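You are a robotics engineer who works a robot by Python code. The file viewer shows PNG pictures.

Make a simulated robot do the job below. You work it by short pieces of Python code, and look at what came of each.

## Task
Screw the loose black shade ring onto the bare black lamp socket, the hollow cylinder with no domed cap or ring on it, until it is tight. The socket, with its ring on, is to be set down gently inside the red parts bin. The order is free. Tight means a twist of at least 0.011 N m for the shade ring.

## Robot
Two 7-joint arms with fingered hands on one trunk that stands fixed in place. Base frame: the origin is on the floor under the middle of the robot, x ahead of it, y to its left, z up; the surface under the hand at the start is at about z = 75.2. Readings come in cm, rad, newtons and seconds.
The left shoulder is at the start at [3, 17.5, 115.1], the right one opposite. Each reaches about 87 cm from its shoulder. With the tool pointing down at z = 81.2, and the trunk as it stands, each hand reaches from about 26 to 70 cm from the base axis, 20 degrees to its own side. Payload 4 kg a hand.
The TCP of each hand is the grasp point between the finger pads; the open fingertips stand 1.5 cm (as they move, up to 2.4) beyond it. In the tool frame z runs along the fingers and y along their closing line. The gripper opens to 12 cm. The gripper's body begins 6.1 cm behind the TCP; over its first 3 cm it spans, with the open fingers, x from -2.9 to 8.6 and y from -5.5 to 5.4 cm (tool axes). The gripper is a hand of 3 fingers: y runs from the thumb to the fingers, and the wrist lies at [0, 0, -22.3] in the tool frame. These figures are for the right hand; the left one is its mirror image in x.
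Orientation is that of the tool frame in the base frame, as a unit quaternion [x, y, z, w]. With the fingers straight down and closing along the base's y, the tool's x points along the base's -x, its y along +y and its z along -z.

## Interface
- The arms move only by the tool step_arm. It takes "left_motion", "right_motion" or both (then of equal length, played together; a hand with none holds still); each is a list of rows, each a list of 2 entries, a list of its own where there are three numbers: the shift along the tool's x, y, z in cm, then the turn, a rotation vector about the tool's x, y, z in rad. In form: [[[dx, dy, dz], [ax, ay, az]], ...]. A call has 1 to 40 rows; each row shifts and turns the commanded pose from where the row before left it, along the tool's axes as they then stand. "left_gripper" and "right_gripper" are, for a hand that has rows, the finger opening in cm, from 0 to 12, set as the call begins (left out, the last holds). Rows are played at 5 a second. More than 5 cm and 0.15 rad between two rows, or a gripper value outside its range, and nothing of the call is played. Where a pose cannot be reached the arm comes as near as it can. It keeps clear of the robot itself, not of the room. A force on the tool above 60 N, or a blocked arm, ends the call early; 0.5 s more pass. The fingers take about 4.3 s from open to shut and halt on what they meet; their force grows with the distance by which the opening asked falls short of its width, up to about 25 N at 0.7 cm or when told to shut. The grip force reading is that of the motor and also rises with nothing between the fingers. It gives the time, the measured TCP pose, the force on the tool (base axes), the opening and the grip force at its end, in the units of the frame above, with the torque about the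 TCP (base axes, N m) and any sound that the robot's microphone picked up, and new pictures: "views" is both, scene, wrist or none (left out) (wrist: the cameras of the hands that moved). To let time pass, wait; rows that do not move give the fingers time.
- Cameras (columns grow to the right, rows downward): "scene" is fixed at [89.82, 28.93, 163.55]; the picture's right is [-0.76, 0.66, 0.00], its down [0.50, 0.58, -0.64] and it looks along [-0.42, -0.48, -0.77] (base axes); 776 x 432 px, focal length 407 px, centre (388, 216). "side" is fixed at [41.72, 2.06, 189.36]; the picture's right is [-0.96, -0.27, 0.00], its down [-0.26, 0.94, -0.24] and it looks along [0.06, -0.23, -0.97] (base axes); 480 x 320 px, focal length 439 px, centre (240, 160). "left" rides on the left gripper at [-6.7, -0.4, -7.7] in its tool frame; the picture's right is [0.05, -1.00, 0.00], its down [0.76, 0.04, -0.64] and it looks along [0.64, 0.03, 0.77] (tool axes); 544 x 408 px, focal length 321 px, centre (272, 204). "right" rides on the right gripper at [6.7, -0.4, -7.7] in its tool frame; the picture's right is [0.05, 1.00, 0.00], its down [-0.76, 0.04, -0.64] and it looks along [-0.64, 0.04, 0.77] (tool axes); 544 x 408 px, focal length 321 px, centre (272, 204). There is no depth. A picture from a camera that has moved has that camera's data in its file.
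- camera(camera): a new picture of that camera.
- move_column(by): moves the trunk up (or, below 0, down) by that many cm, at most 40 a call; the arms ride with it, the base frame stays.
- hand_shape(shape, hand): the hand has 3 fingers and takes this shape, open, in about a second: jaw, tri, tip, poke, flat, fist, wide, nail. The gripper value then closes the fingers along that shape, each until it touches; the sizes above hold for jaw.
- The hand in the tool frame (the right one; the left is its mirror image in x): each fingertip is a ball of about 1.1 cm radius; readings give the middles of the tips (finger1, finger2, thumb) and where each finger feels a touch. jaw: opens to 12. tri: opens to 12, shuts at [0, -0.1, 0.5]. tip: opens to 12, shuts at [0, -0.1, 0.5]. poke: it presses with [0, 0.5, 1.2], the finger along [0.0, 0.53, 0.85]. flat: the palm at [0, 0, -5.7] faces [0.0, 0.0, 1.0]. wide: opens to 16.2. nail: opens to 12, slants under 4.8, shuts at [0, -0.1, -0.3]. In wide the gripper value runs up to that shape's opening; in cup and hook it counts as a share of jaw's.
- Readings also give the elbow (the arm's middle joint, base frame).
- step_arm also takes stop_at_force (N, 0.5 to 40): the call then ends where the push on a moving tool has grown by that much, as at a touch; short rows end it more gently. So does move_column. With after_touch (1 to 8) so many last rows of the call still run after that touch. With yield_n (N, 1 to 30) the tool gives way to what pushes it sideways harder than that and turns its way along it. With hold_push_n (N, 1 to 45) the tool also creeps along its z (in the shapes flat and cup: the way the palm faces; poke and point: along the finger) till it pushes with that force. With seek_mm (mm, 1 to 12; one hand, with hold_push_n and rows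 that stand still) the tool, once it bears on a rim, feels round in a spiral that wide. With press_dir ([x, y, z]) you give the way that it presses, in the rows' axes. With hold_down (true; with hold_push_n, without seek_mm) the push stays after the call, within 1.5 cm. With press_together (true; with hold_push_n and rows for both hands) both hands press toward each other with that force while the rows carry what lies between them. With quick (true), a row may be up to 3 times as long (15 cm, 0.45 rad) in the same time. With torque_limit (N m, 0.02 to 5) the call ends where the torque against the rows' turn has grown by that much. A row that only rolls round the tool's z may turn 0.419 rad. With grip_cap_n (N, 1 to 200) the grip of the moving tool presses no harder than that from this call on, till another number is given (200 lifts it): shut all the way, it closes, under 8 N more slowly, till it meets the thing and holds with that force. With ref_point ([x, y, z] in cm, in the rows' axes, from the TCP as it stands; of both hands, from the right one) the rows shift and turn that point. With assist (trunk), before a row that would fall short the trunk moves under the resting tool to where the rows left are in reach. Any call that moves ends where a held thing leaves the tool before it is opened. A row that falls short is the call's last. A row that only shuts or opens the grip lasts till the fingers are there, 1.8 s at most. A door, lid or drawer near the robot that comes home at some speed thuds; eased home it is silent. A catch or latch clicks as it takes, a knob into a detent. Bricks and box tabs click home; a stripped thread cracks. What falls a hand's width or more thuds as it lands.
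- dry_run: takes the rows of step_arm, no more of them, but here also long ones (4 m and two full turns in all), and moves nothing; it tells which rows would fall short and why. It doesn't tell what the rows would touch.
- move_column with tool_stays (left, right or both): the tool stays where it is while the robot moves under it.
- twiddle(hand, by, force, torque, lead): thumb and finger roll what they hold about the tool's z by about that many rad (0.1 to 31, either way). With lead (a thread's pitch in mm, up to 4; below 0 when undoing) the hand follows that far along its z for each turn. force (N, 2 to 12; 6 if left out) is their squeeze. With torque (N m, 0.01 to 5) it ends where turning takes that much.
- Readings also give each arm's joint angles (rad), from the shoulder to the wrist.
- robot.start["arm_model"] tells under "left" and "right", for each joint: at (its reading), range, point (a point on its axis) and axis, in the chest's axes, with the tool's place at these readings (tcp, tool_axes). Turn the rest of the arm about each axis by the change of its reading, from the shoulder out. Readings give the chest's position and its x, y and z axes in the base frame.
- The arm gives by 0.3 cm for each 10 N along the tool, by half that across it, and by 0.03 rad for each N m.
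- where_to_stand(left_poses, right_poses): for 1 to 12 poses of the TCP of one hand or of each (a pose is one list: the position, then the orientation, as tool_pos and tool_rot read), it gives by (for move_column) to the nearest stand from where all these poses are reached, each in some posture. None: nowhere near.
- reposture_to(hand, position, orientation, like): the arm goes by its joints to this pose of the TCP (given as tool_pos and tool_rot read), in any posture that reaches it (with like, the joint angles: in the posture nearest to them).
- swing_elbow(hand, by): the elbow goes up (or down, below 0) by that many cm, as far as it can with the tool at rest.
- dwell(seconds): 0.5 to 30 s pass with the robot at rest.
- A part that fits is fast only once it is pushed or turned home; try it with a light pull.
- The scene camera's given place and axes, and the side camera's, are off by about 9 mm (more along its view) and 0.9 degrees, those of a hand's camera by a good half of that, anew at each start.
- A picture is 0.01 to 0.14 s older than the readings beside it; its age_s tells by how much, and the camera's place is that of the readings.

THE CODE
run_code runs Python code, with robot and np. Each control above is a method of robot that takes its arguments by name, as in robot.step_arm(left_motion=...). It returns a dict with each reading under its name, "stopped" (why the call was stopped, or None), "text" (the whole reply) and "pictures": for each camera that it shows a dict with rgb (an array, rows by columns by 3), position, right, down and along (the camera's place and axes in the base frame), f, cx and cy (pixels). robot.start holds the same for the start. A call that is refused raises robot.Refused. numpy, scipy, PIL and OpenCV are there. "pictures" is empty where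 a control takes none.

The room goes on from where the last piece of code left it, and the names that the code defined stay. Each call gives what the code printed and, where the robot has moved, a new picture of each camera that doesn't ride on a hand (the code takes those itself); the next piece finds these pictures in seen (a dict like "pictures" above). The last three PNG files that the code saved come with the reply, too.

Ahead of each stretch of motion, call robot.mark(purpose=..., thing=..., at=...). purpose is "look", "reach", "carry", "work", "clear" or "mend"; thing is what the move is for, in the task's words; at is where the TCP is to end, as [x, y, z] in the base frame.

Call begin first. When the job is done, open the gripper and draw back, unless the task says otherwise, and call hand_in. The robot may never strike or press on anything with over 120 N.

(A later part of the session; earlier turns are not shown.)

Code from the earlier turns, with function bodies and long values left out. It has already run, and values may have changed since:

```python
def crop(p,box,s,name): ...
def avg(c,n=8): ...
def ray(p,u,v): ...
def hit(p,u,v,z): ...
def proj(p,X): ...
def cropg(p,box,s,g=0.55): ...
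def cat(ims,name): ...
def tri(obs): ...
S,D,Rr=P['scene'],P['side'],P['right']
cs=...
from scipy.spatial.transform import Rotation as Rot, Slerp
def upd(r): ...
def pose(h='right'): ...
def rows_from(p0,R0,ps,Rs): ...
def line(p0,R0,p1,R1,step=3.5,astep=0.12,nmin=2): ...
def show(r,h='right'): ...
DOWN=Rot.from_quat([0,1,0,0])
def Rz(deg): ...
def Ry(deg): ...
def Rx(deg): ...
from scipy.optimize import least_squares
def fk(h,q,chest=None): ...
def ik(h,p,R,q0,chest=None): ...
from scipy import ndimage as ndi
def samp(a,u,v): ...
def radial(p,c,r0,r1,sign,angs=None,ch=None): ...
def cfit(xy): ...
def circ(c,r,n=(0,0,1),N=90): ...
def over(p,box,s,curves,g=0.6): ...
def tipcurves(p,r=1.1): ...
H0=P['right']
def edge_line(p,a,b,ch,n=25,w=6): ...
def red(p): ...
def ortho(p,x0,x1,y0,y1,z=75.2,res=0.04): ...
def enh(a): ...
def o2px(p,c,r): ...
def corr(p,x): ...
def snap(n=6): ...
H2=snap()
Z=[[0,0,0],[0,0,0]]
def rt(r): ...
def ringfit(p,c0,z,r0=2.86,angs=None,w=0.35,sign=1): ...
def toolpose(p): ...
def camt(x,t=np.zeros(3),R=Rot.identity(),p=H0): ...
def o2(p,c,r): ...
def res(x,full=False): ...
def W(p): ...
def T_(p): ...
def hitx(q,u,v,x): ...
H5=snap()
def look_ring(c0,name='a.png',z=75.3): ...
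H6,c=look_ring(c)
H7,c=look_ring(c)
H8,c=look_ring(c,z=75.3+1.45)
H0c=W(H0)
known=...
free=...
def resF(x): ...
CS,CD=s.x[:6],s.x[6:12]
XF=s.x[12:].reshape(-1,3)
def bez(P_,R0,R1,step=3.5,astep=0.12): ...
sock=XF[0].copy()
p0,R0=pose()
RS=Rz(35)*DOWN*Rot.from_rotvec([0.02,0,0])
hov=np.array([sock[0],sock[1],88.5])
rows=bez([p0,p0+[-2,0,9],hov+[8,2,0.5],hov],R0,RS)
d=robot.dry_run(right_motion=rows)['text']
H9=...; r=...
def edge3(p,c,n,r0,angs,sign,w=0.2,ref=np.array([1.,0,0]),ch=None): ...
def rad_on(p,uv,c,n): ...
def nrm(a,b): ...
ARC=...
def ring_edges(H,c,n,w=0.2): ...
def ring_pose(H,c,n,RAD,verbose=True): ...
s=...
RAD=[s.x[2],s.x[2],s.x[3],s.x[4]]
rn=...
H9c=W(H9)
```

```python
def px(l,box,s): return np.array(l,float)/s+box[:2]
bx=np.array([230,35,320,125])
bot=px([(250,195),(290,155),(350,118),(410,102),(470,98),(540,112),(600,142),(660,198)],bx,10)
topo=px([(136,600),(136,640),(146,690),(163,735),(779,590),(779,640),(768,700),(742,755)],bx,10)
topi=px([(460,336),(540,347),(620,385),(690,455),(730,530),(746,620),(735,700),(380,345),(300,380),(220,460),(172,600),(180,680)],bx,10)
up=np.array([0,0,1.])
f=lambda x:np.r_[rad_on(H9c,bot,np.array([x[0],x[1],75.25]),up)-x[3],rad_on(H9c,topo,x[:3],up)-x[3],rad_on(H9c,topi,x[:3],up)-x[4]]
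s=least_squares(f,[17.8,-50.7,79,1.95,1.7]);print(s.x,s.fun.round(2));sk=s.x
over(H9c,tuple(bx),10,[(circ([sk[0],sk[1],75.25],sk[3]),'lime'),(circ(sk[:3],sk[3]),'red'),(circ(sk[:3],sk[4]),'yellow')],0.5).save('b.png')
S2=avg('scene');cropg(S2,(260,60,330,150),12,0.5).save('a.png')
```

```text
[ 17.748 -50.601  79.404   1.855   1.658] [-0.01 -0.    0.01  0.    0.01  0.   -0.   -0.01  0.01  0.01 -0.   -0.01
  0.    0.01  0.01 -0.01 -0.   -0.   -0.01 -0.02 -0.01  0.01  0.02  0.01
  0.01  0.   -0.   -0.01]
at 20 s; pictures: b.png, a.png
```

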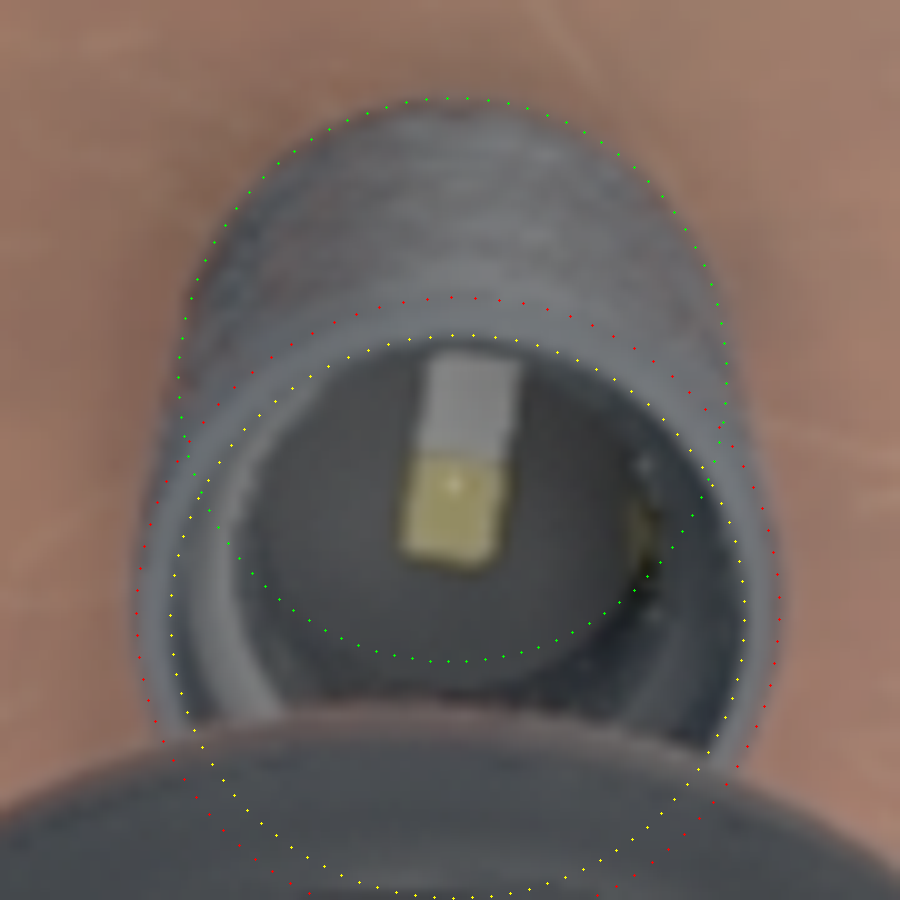

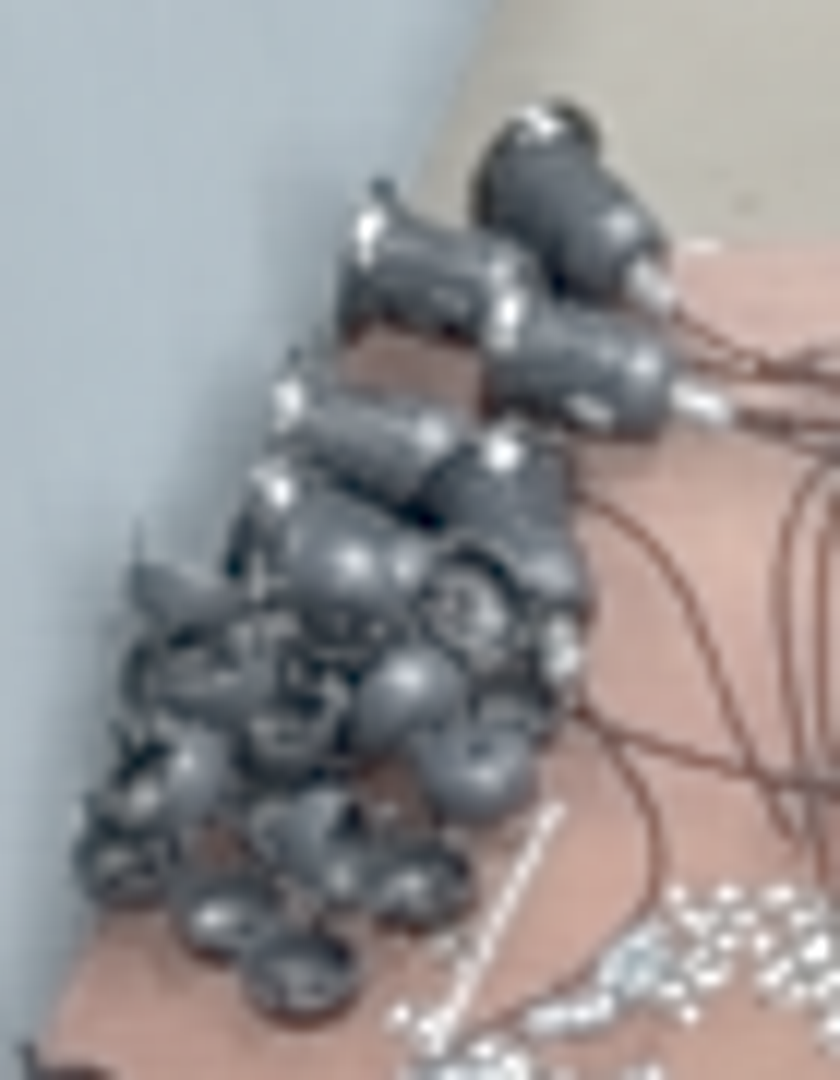

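```python
RS=Rz(35)*DOWN*Rot.from_rotvec([0.046,0.003,0]);print(RS.inv().apply([0,0,-1]))
rc=np.array([0.045,-0.135,1.18])
tgt=np.array([sk[0],sk[1],80.0])-RS.apply(rc)
robot.mark(purpose='carry',thing='loose black shade ring',at=[float(tgt[0]),float(tgt[1]),80.4])
p0,R0=pose()
r=upd(robot.step_arm(right_motion=line(p0,R0,tgt,RS,step=2.0)));rt(r)
H10=snap();H10c=W(H10);rc,rn=ring_pose(H10,rc,rn,RAD)
t,R=pose();print('ring world',t+R.apply(rc),R.apply(rn))
bx=np.array([190,80,360,250])
cat([cropg(H10,tuple(bx),6,0.5)],'a.png')
over(H10c,tuple(bx),6,[(circ([sk[0],sk[1],75.25],sk[3]),'lime'),(circ(sk[:3],sk[3]),'red'),(circ(sk[:3],sk[4]),'yellow')],0.5).save('b.png')
```

```text
[-0.003  0.046  0.999]
t: 21.7
right_tool_pos: [17.78, -50.48, 80.93]
right_tool_rot: [-0.3, 0.954, -0.024, 0.006]
right_wrist_force: [0.6, 0.0, 0.3]
right_ft_torque: [0.0, -0.01, -0.02]
right_grip_width: 3.22
right_grasp_force: 4.8
right_shape: nail
right_fingertips: [[1.67, 2.71, -0.27], [-1.62, 2.56, -0.25], [0.03, -2.7, -0.53]]
right_touch: [[0.89, 1.95, 0.69], [-0.98, 1.84, 0.69], [0.13, -2.41, 0.81]]
right_joint angles: [1.082, 0.569, -0.11, 2.143, -0.859, 0.091, -2.505]
right_elbow: [12.33, -43.83, 133.09]
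right joints allow a turn about the tool's z of: [6.283, -0.873]
ring c [ 0.05  -0.126  1.166] n [-0.001  0.044  0.999] med res 0.0107
ring world [ 17.841 -50.661  79.772] [ 0.001 -0.005 -1.   ]
at 22 s; pictures: scene, side, a.png, b.png
```

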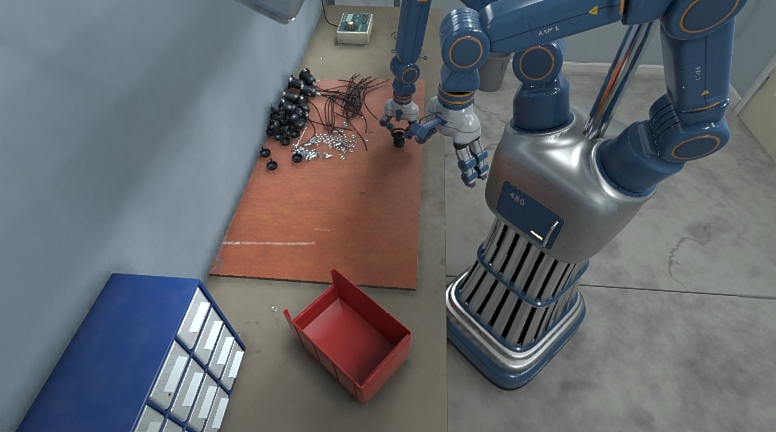

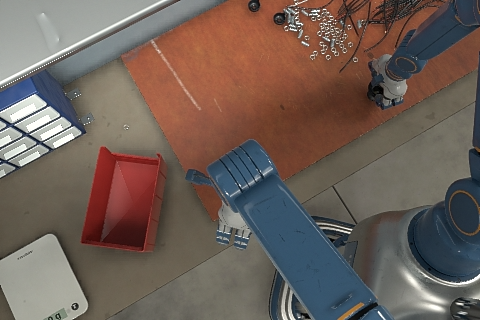

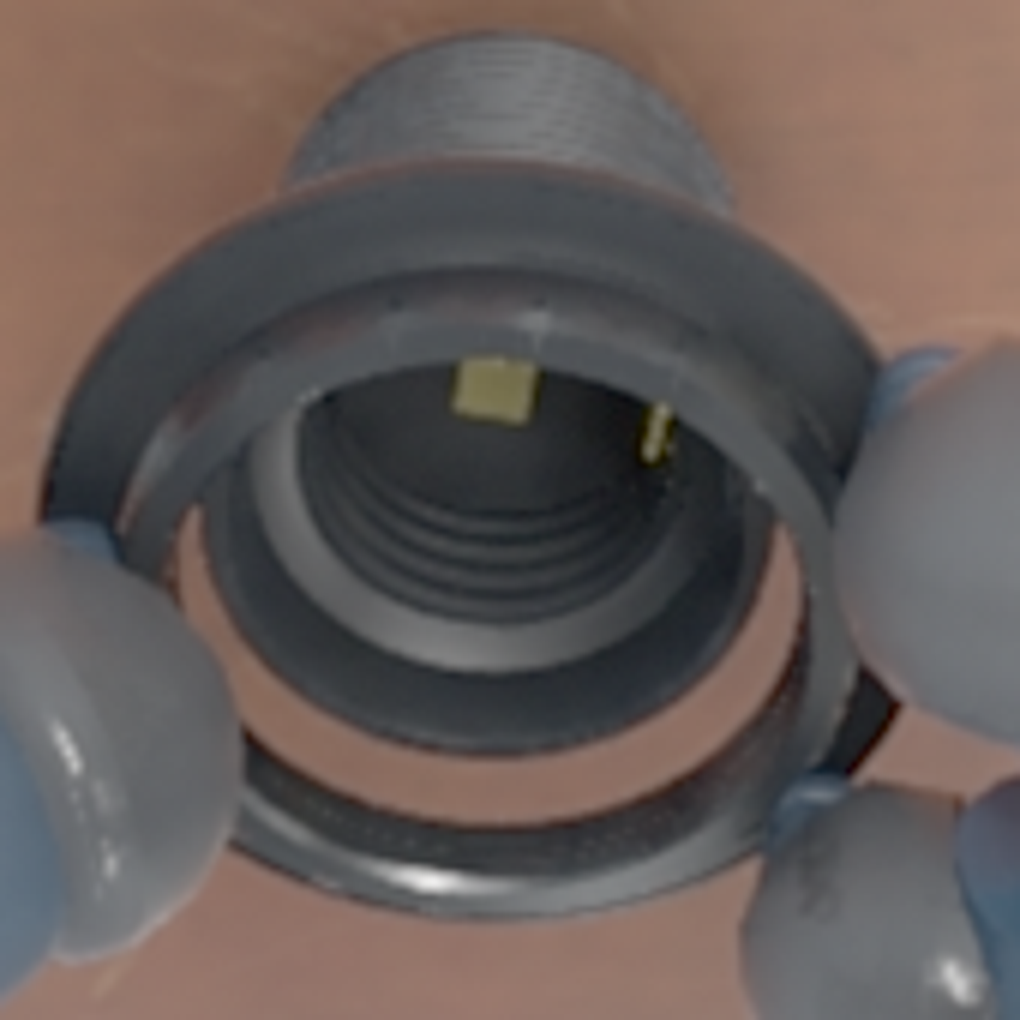

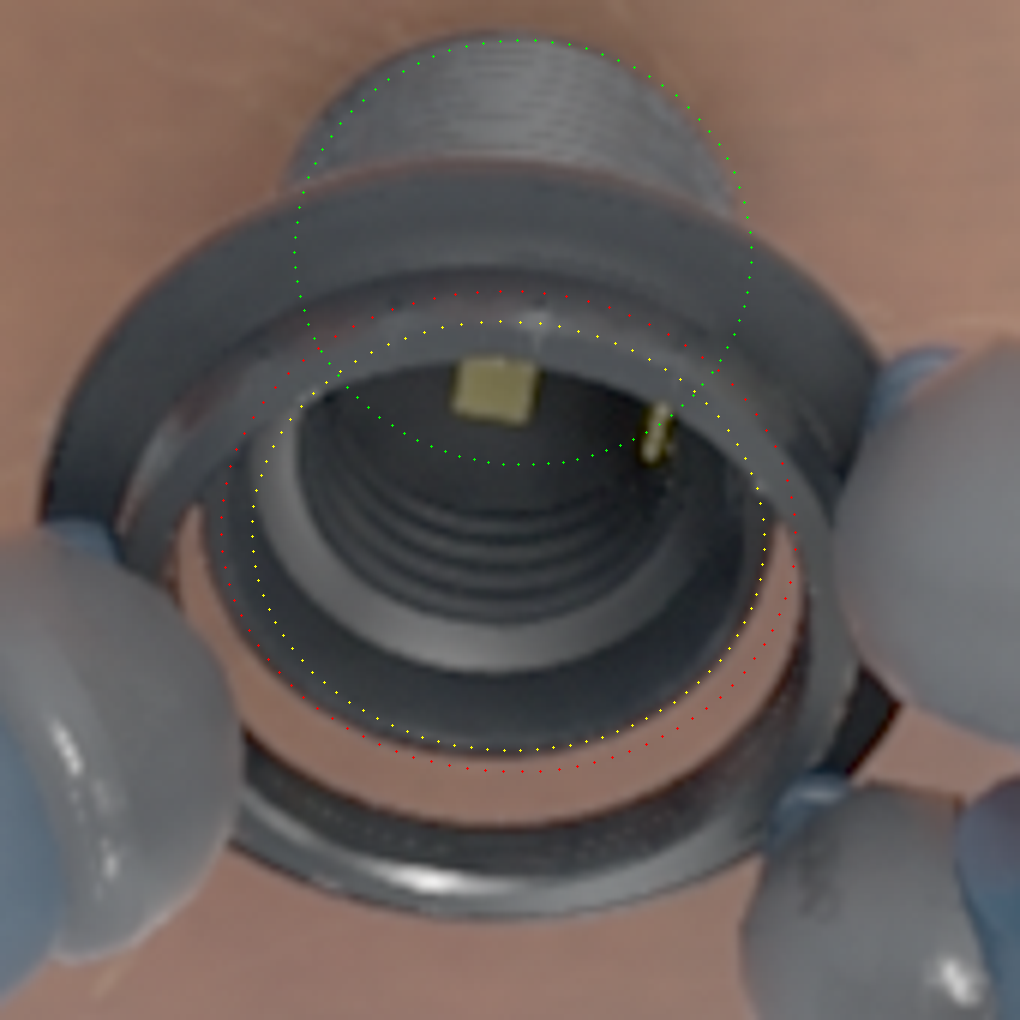

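```python
q=T_(H10);n10=H10['pose'][1].inv().apply([0,0,-1]);chm=H10['fl'].mean(2)
c_top=np.array([0.1,-0.1,1.7])
for it in range(2):
    eT=edge3(q,c_top,n10,1.86,np.arange(85,272,4),1,0.12,ch=chm)
    eB=px([(340,105),(380,70),(430,44),(500,30),(560,35),(620,58),(670,102)],bx,6)
    q9=T_(H9);n9=H9['pose'][1].inv().apply([0,0,-1])
    def f(x):
        c,c9,rr,ri,h=x[:3],x[3:6],x[6],x[7],x[8]
        w10=H10['pose'][0]+H10['pose'][1].apply(c);w9=H9['pose'][0]+H9['pose'][1].apply(c9)
        return np.r_[(rad_on(q,eT,c,n10)-rr)/0.015,(rad_on(q,eB,c+n10*h,n10)-rr)/0.015,(rad_on(q9,bot,c9+n9*h,n9)-rr)/0.02,(rad_on(q9,topo,c9,n9)-rr)/0.02,(rad_on(q9,topi,c9,n9)-ri)/0.02,(w10-w9)/0.15,(w10[2]-h-75.25)/0.1,(w9[2]-h-75.25)/0.1]
    s=least_squares(f,np.r_[c_top,0,0,9.3,1.86,1.66,4.15],loss='soft_l1');c_top=s.x[:3]
    print(s.x,s.cost,np.sqrt(np.diag(np.linalg.inv(s.jac.T@s.jac))))
d=c_top-rc;print('gap',d@n10,'lateral',d-n10*(d@n10),n10,'world',H10['pose'][0]+H10['pose'][1].apply(c_top))
SR,SH=s.x[6],s.x[8]
over(q,tuple(bx),6,[(circ(c_top,SR,n10),'red'),(circ(c_top+n10*SH,SR,n10),'lime'),(circ(rc,1.98,rn),'yellow')],0.5).save('b.png')
# thread pitch along near side
hs=np.arange(1.9,4.0,0.005);X=c_top+np.outer(hs,n10)
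prof=np.mean([samp(chm,*proj(q,X+SR*np.array([np.cos(a),np.sin(a),0])).T) for a in np.linspace(-0.15,0.15,5)],0)
F=np.abs(np.fft.rfft((prof-ndi.gaussian_filter1d(prof,40))*np.hanning(len(prof)),8192));fr=np.fft.rfftfreq(8192,0.005);print('pitch',1/fr[np.argmax(F*(fr>2))])
```

```text
[ 0.134 -0.147  1.605 -0.045  0.229  9.339  1.86   1.656  4.109] 12.287668165627462 [0.033 0.004 0.051 0.03  0.007 0.082 0.01  0.01  0.038]
[ 0.134 -0.151  1.606 -0.046  0.229  9.344  1.86   1.656  4.105] 13.554643941907443 [0.033 0.004 0.051 0.03  0.007 0.082 0.011 0.01  0.038]
gap 0.43729372695764823 lateral [ 0.086 -0.046  0.003] [-0.003  0.049  0.999] world [ 17.797 -50.748  79.334]
pitch 0.256
at 22 s; pictures: b.png
```

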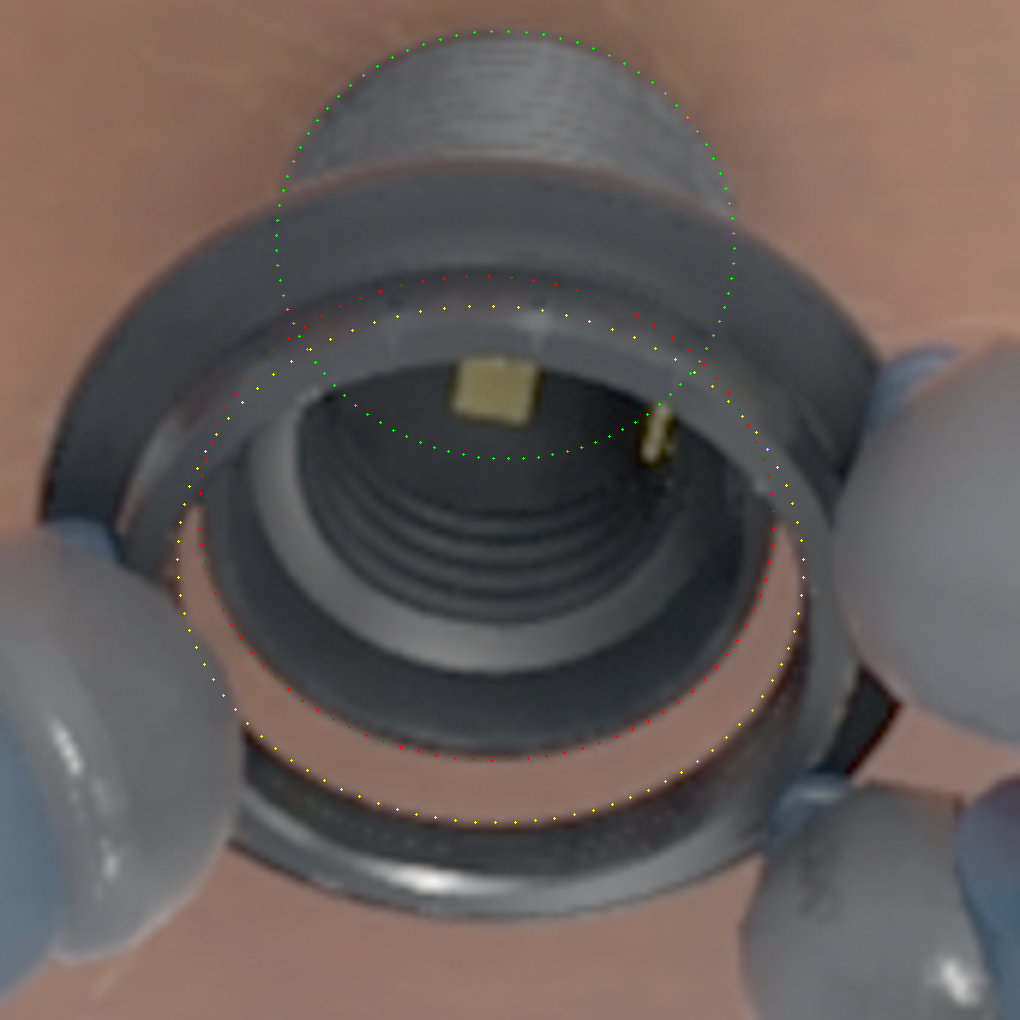

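```python
NT=nrm(-0.002,0.046);L=lambda v:[float(x) for x in v]
r=upd(robot.step_arm(right_motion=[[L(np.array([0.08,-0.045,0])+NT*0.15),[0,0,0]],[L(NT*0.1),[0,0,0]]]+[Z]*7,hold_push_n=2,press_dir=L(NT)));rt(r)
H11=snap();rc1,rn1=ring_pose(H11,rc,rn,RAD)
t,R=pose();print('ring world',t+R.apply(rc1),R.apply(rn1))
bx=np.array([180,75,370,255])
cat([cropg(H11,tuple(bx),6,0.5)],'a.png')
```

```text
t: 23.6
right_tool_pos: [17.82, -50.54, 80.58]
right_tool_rot: [-0.3, 0.954, -0.024, 0.006]
right_wrist_force: [-1.4, 0.2, 1.4]
right_mean force: [-0.19, -0.03, 1.29]
right_ft_torque: [-0.01, 0.0, -0.01]
right_grip_width: 3.16
right_grasp_force: 5.2
right_shape: nail
right_fingertips: [[1.67, 2.71, -0.27], [-1.62, 2.56, -0.25], [0.04, -2.69, -0.65]]
right_touch: [[0.9, 1.86, 0.72], [-0.82, 1.97, 0.71], [0.06, -2.41, 0.68]]
right_joint angles: [1.077, 0.583, -0.12, 2.136, -0.862, 0.082, -2.501]
right_elbow: [12.73, -44.3, 133.15]
right joints allow a turn about the tool's z of: [6.283, -0.873]
ring c [ 0.059 -0.111  1.14 ] n [-0.002  0.038  0.999] med res 0.0093
ring world [ 17.864 -50.713  79.447] [ 0.006 -0.01  -1.   ]
at 24 s; pictures: scene, side, a.png
```

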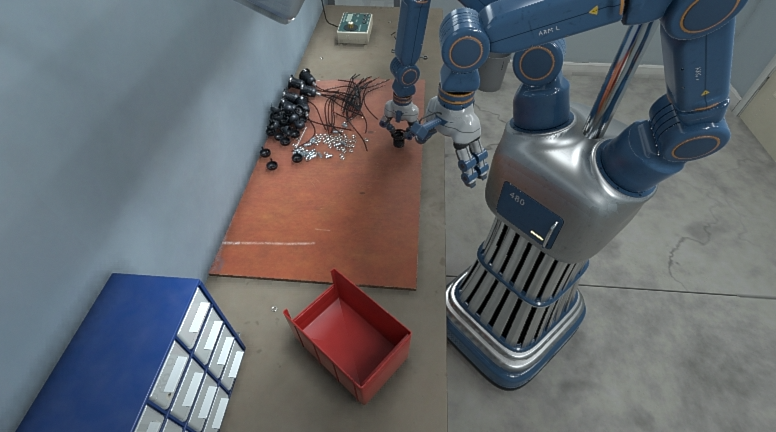

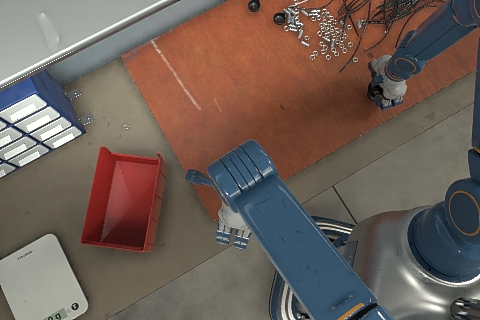

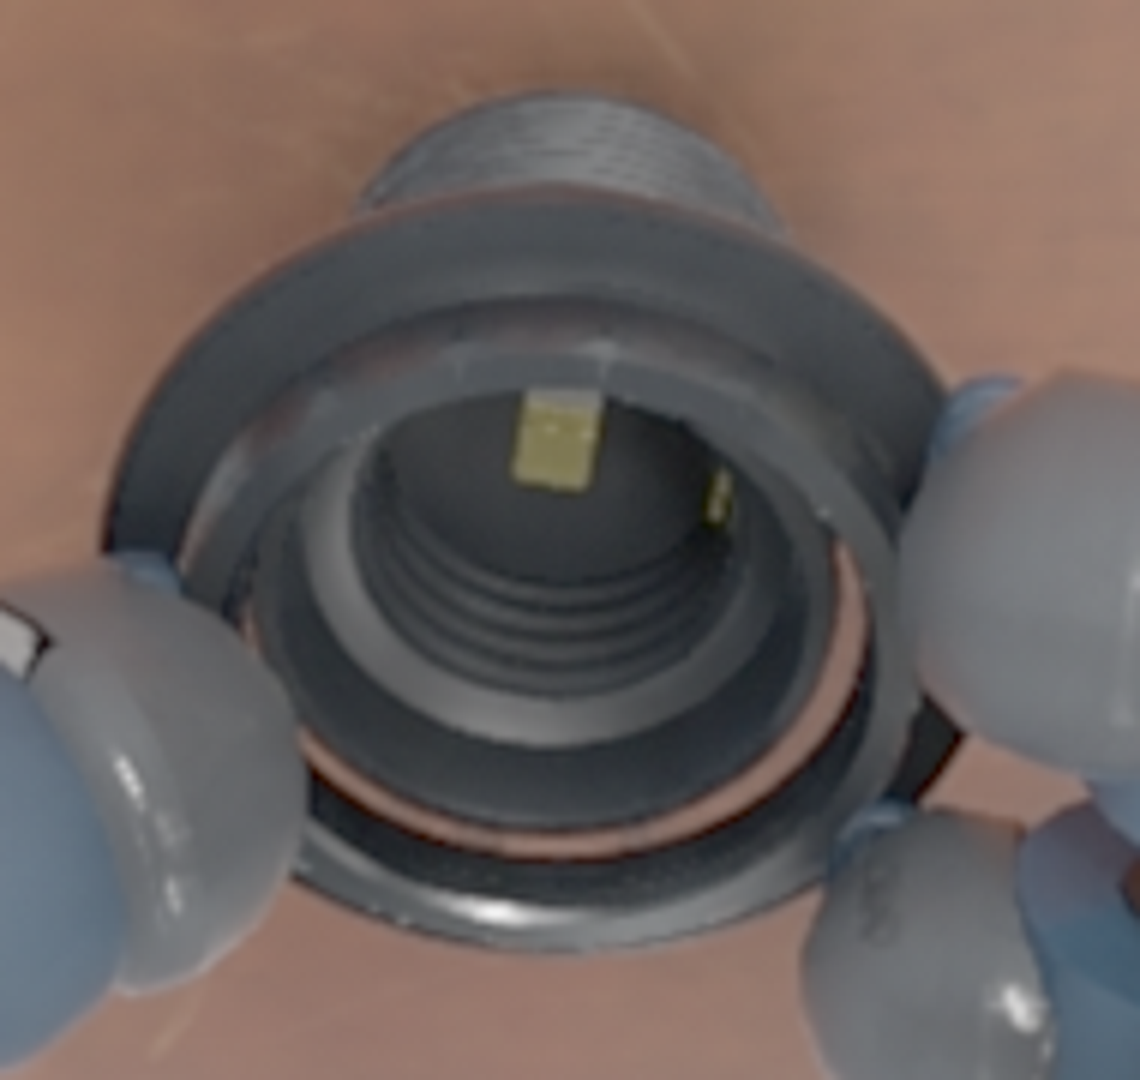

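```python
def sock_pose(H,c,aT=np.arange(100,235,4),useT=True,w=0.07):
    q=T_(H);n=H['pose'][1].inv().apply([0,0,-1]);rd=H['fl'][...,0]-H['fl'][...,2]
    for it in range(2):
        eB=edge3(q,c+n*SH,n,SR,np.arange(-45,46,5),1,0.15,ch=H['fl'][...,0])
        eT=edge3(q,c,n,SR,aT,1,w,ch=H['fl'].mean(2))
        f=lambda x:np.r_[(rad_on(q,eT,x,n)-SR),(rad_on(q,eB,x+n*SH,n)-SR)]
        s=least_squares(f,c,loss='cauchy',f_scale=0.015);c=s.x
    return c,n,np.median(np.abs(s.fun))
print(sock_pose(H10,c_top))
c11,n11,e=sock_pose(H11,np.array([0.08,-0.16,1.2]));d=c11-rc1;print(c11,e,'gap',d@n11,'lat',d-n11*(d@n11))
over(T_(H11),tuple(bx),6,[(circ(c11,SR,n11),'red'),(circ(c11+n11*SH,SR,n11),'lime'),(circ(rc1,1.98,rn1),'yellow')],0.5).save('b.png')
```

```text
(array([ 0.172, -0.153,  1.562]), array([-0.003,  0.049,  0.999]), np.float64(0.0035353496173664567))
[ 0.103 -0.167  1.137] 0.005236299825883917 gap -0.005472716239319155 lat [ 0.043 -0.056  0.003]
at 24 s; pictures: b.png
```

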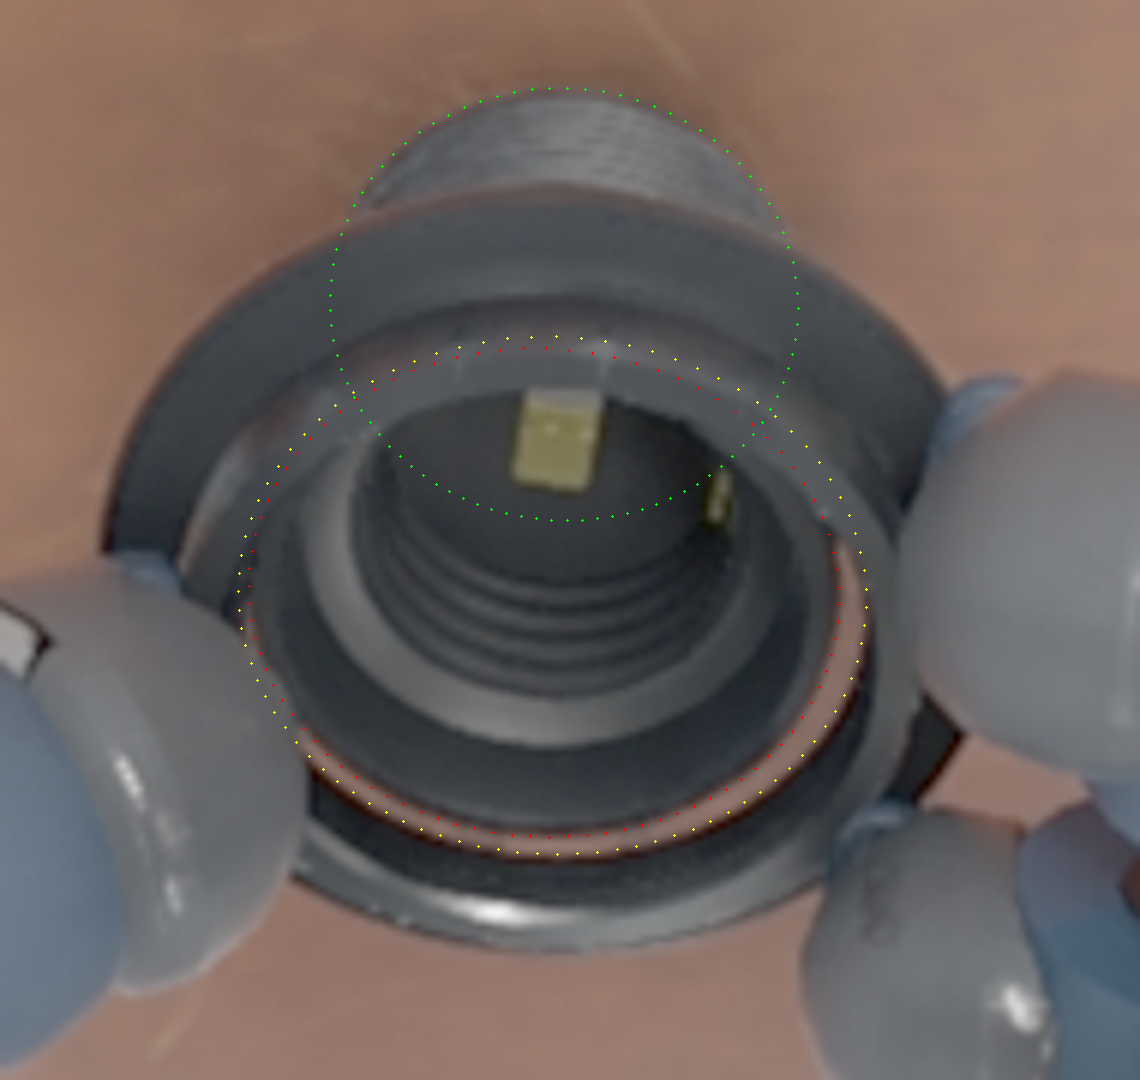

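```python
robot.mark(purpose='work',thing='shade ring onto the bare lamp socket',at=[17.8,-50.6,80.3])
NT=nrm(-0.003,0.047);REF=[0.055,-0.12,1.14]
rows=[[[0.04,-0.06,0.003],[0,0,0]],Z]+[[[0,0,0],L(NT*a)] for a in (0.04,0.08,0.12,0.14,0.14,0.1,0.06)]+[Z]*2
r=upd(robot.step_arm(right_motion=rows,hold_push_n=2,press_dir=L(NT),ref_point=REF));rt(r)
def check(cguess,rcg=None):
    H=snap();a,b=ring_pose(H,rc1 if rcg is None else rcg,rn1,RAD);t,R=pose();print('ring world',t+R.apply(a),R.apply(b))
    c,n,e=sock_pose(H,np.array(cguess,float));d=c-a;print('sock',c,round(e,3),'world',t+R.apply(c),'gap',round(d@n,3),'lat',d-n*(d@n),'yaw',np.degrees(np.arctan2(*(-R.apply([1,0,0]))[[1,0]])))
    cat([cropg(H,tuple(bx),4,0.5),over(T_(H),tuple(bx),4,[(circ(c,SR,n),'red'),(circ(c+n*SH,SR,n),'lime'),(circ(a,1.98,b),'yellow')],0.5)],'a.png')
    return H,c
H12,c12=check(c11)
```

```text
t: 26.0
right_tool_pos: [17.97, -50.58, 80.6]
right_tool_rot: [0.035, 0.999, -0.026, -0.002]
right_wrist_force: [-0.2, -0.4, 3.8]
right_mean force: [0.06, -0.05, 2.3]
right_ft_torque: [-0.04, -0.01, 0.0]
right_grip_width: 3.14
right_grasp_force: 5.4
right_shape: nail
right_fingertips: [[1.67, 2.71, -0.27], [-1.62, 2.56, -0.25], [0.04, -2.69, -0.65]]
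right_touch: [[0.93, 2.02, 0.75], [-0.87, 1.89, 0.59], [0.11, -2.39, 0.68]]
right_joint angles: [0.958, 0.597, -0.237, 2.128, -0.553, 0.079, -2.087]
right_elbow: [14.91, -43.3, 132.82]
right joints allow a turn about the tool's z of: [6.283, -1.571]
ring c [-0.016 -0.087  1.274] n [-0.029  0.046  0.999] med res 0.0107
ring world [ 17.972 -50.734  79.332] [ 0.027 -0.008 -1.   ]
sock [ 0.108 -0.158  1.148] 0.005 world [ 17.844 -50.789  79.462] gap -0.13 lat [ 0.124 -0.063  0.004] yaw -4.016327746669451
at 26 s; pictures: scene, side, a.png
```

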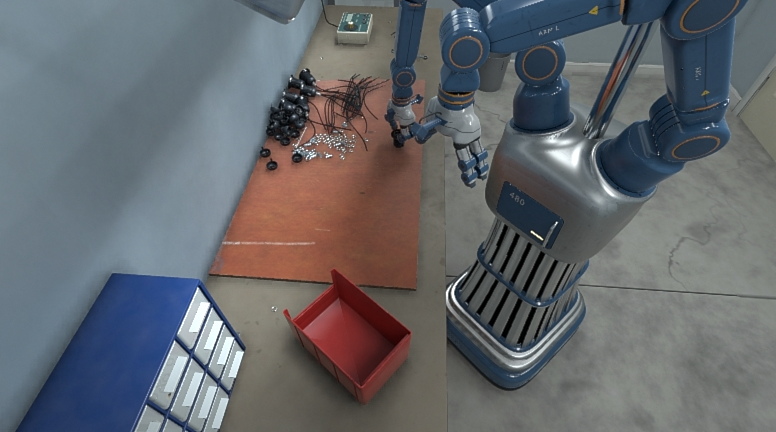

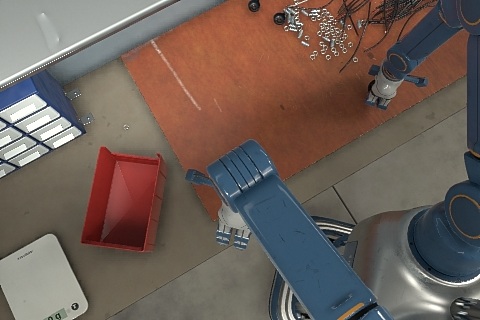

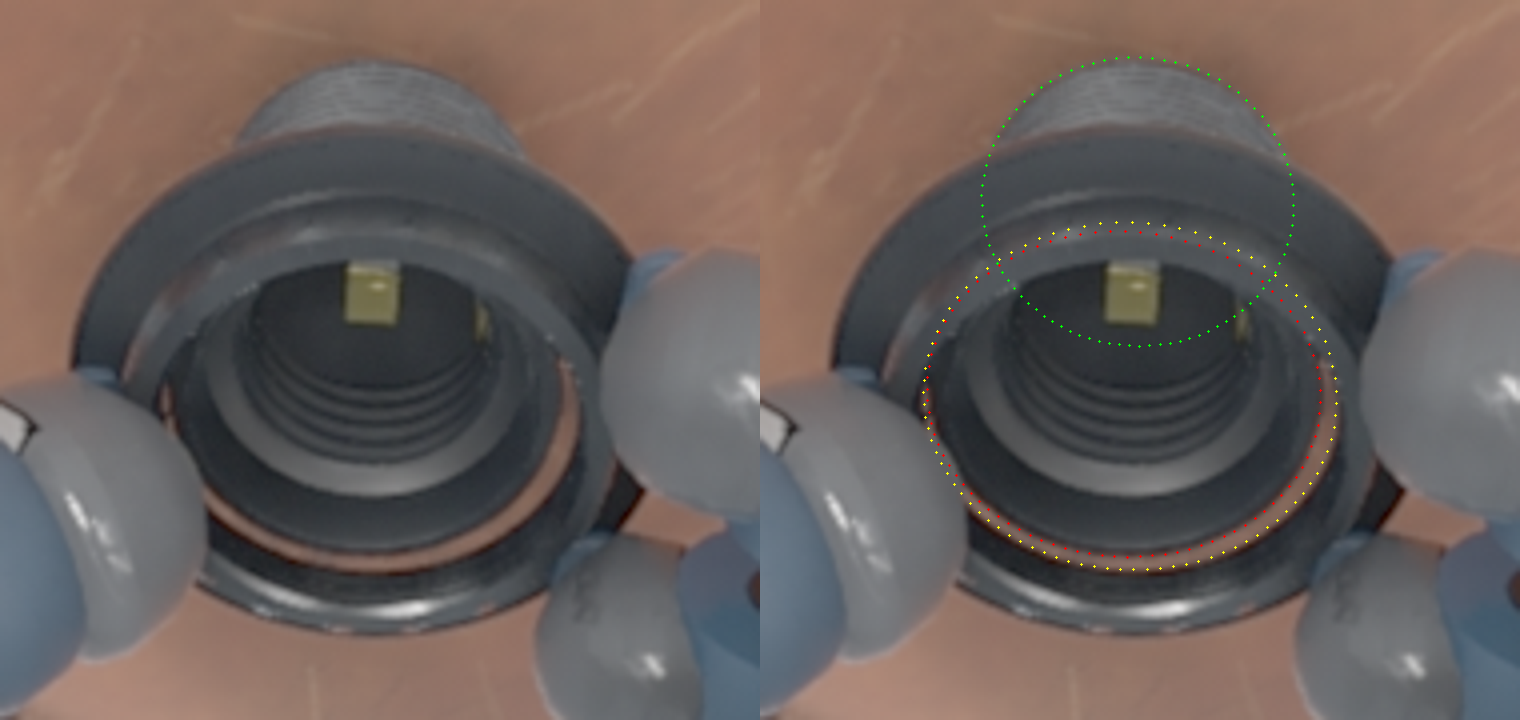

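```python
robot.mark(purpose='mend',thing='shade ring onto the bare lamp socket',at=[17.9,-50.65,80.5])
r=upd(robot.step_arm(right_motion=[[L(-NT*0.17),[0,0,0]],[[0.035,-0.06,0.003],[0,0,0]],Z,Z]));rt(r)
H13,c13=check(c11+[-0.03,0.06,0.1])
```

```text
t: 27.1
right_tool_pos: [17.89, -50.66, 80.75]
right_tool_rot: [0.034, 0.999, -0.025, -0.003]
right_wrist_force: [0.5, 0.0, 0.1]
right_mean force: [-0.13, -0.26, 0.03]
right_ft_torque: [0.01, -0.02, 0.0]
right_grip_width: 3.13
right_grasp_force: 5.1
right_shape: nail
right_fingertips: [[1.67, 2.71, -0.27], [-1.62, 2.56, -0.25], [-0.02, -2.66, -0.48]]
right_touch: [[0.87, 2.04, 0.75], [-0.86, 1.87, 0.62], [0.09, -2.37, 0.71]]
right_joint angles: [0.965, 0.595, -0.23, 2.126, -0.555, 0.084, -2.091]
right_elbow: [14.53, -43.57, 132.96]
right joints allow a turn about the tool's z of: [6.283, -1.571]
ring c [ 0.029 -0.084  1.198] n [-0.01   0.042  0.999] med res 0.01
ring world [ 17.846 -50.802  79.558] [ 0.006 -0.008 -1.   ]
sock [ 0.079 -0.065  1.222] 0.005 world [ 17.798 -50.781  79.534] gap 0.024 lat [ 0.05   0.018 -0.001] yaw -3.9046844497103246
at 27 s; pictures: scene, side, a.png
```

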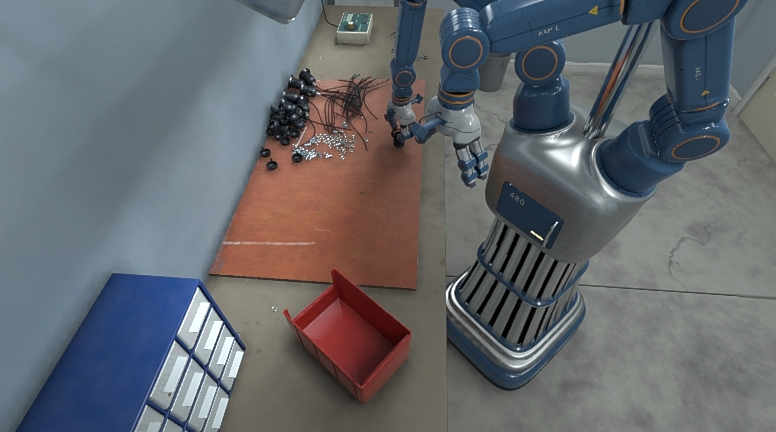

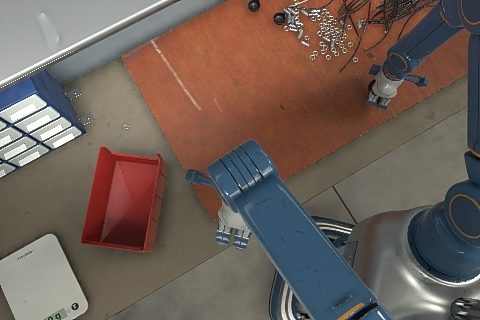

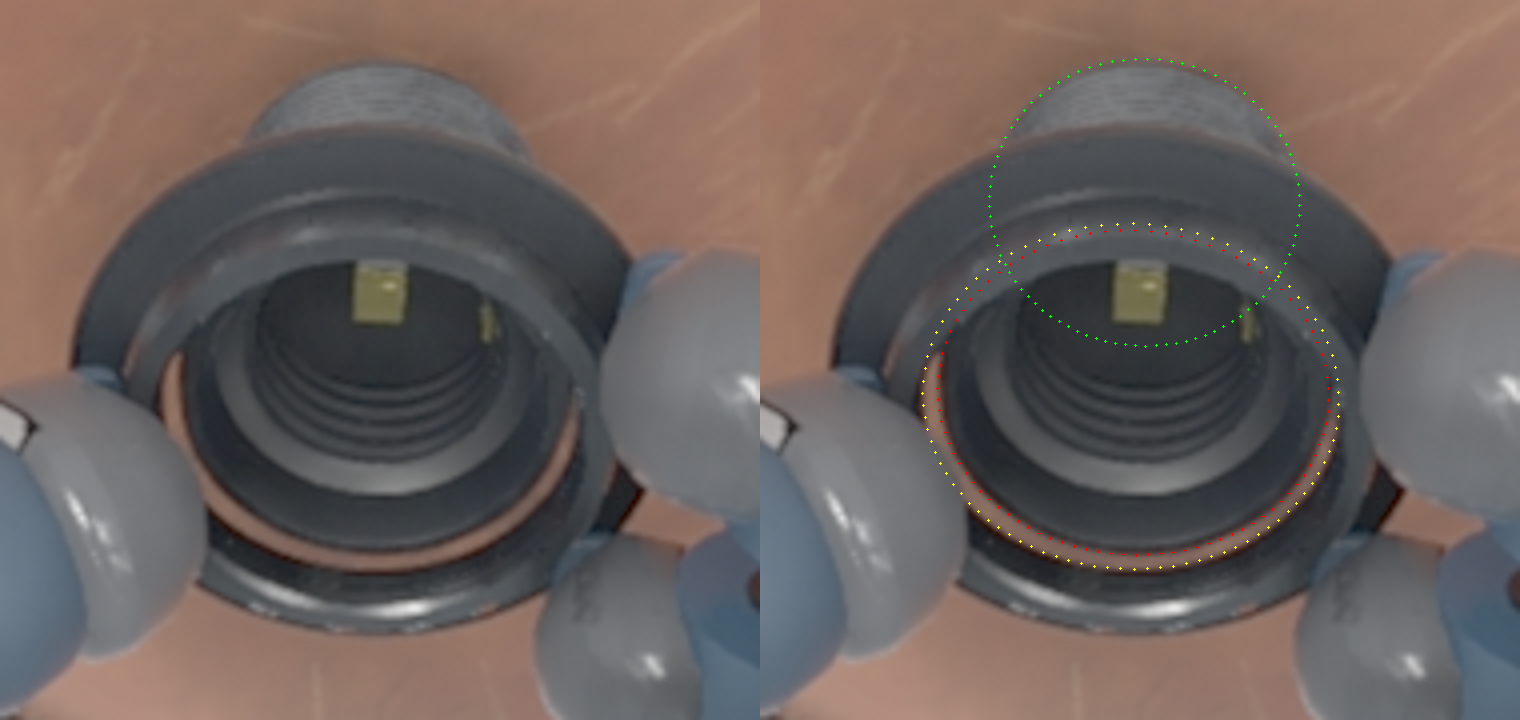

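```python
robot.mark(purpose='work',thing='shade ring onto the bare lamp socket',at=[17.9,-50.65,80.3])
r=upd(robot.step_arm(right_motion=[[L(NT*0.08+[0,0.012,0]),[0,0,0]]]+[Z]*7,hold_push_n=2,press_dir=L(NT)));rt(r)
H14,c14=check(c13+[0,0,-0.1])
```

```text
t: 28.9
right_tool_pos: [17.8, -50.65, 80.43]
right_tool_rot: [0.033, 0.999, -0.025, -0.002]
right_wrist_force: [1.0, -0.5, 1.6]
right_mean force: [0.1, 0.49, 1.43]
right_ft_torque: [0.0, -0.02, 0.0]
right_grip_width: 3.26
right_grasp_force: 5.4
right_shape: nail
right_fingertips: [[1.53, 2.71, -0.34], [-1.56, 2.64, -0.42], [0.04, -2.84, -0.47]]
right_touch: [[0.72, 1.86, 0.78], [-0.95, 1.78, 0.59], [0.06, -2.57, 0.75]]
right_joint angles: [0.97, 0.6, -0.229, 2.124, -0.557, 0.08, -2.093]
right_elbow: [14.62, -43.5, 132.9]
right joints allow a turn about the tool's z of: [6.283, -1.571]
ring c [ 0.022 -0.147  1.103] n [-0.062  0.073  0.995] med res 0.0099
ring world [ 17.762 -50.85   79.336] [ 0.061  0.019 -0.998]
sock [-0.012 -0.106  1.092] 0.004 world [ 17.799 -50.811  79.344] gap -0.008 lat [-0.034  0.041 -0.002] yaw -3.7873007672344468
at 29 s; pictures: scene, side, a.png
```

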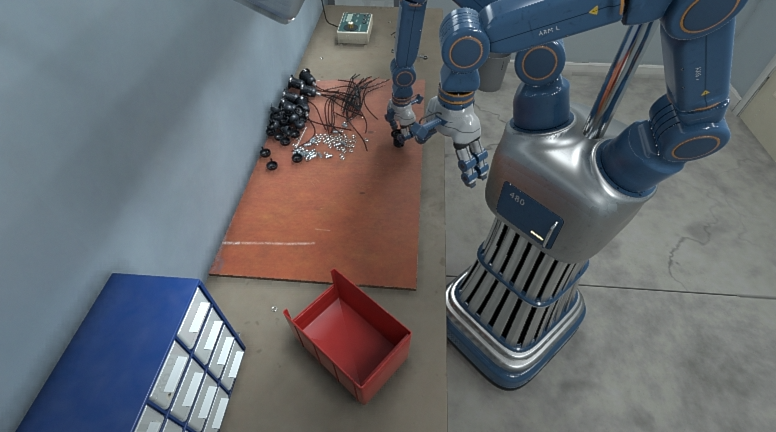

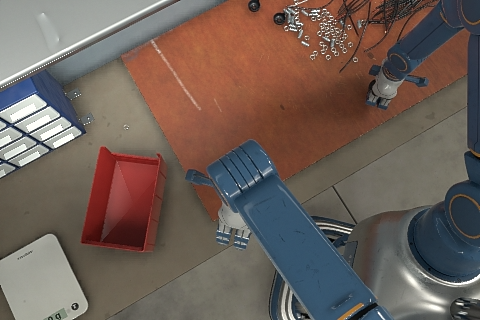

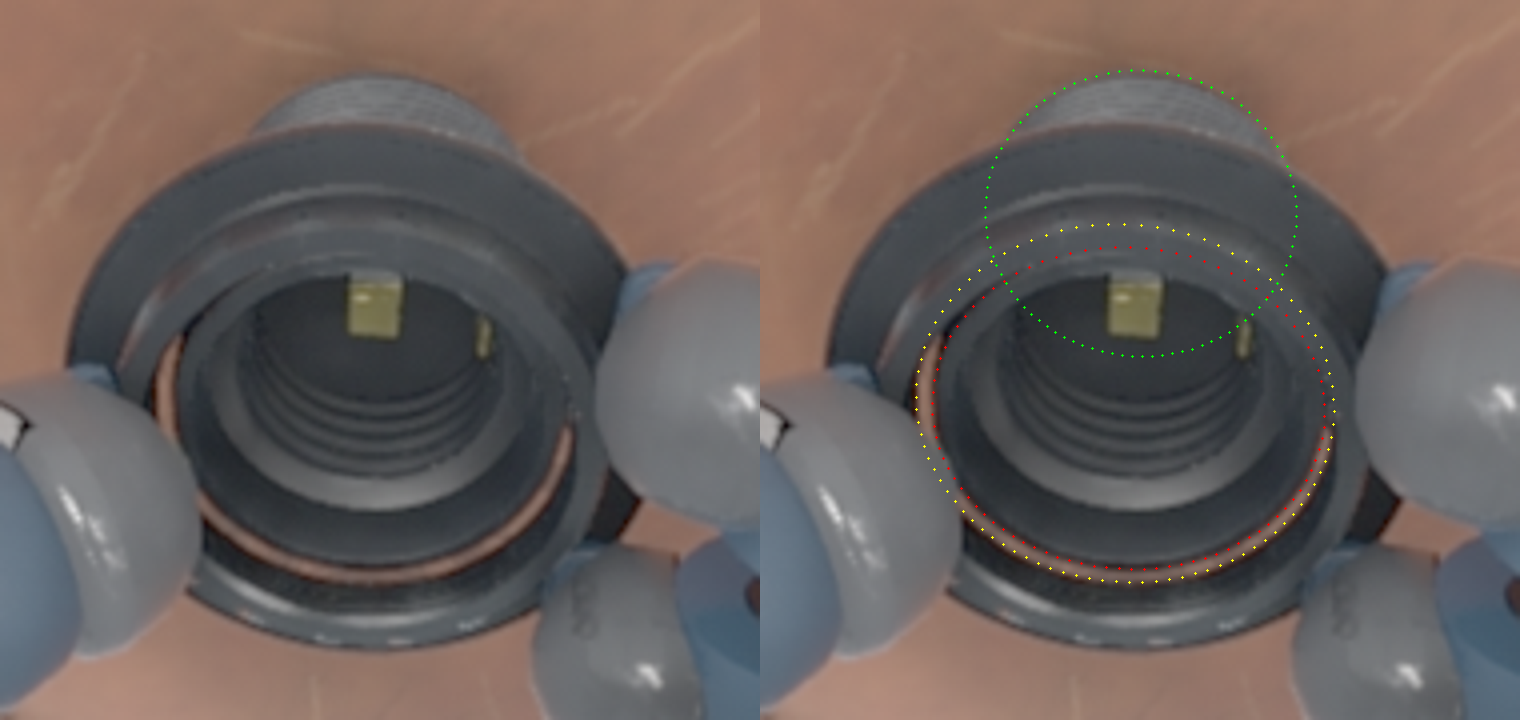

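```python
r=upd(robot.step_arm(right_motion=[[L(-NT*0.07),[0,0,0]],[[-0.035,0.04,0.0],[0,0,0]],Z,Z]));rt(r)
rn1=nrm(-0.04,0.06)
H15,c15=check(c14+[0.03,-0.04,0.03],np.array([0.02,-0.147,1.12]))
```

```text
t: 29.8
right_tool_pos: [17.82, -50.64, 80.43]
right_tool_rot: [0.033, 0.999, -0.025, -0.002]
right_wrist_force: [-0.8, -0.1, 1.4]
right_mean force: [0.11, -0.25, 1.19]
right_ft_torque: [0.0, -0.02, -0.01]
right_grip_width: 3.26
right_grasp_force: 5.6
right_shape: nail
right_fingertips: [[1.53, 2.71, -0.34], [-1.56, 2.64, -0.42], [0.04, -2.84, -0.47]]
right_touch: [[0.81, 1.89, 0.75], [-1.03, 1.85, 0.62], [0.14, -2.55, 0.69]]
right_joint angles: [0.967, 0.6, -0.23, 2.126, -0.557, 0.08, -2.091]
right_elbow: [14.58, -43.64, 132.57]
right joints allow a turn about the tool's z of: [6.283, -1.571]
ring c [ 0.018 -0.151  1.118] n [-0.063  0.076  0.995] med res 0.0094
ring world [ 17.786 -50.845  79.321] [ 0.062  0.022 -0.998]
sock [ 0.014 -0.126  1.055] 0.003 world [ 17.792 -50.818  79.383] gap -0.062 lat [-0.004  0.028 -0.001] yaw -3.7873007672344468
at 30 s; pictures: scene, side, a.png
```

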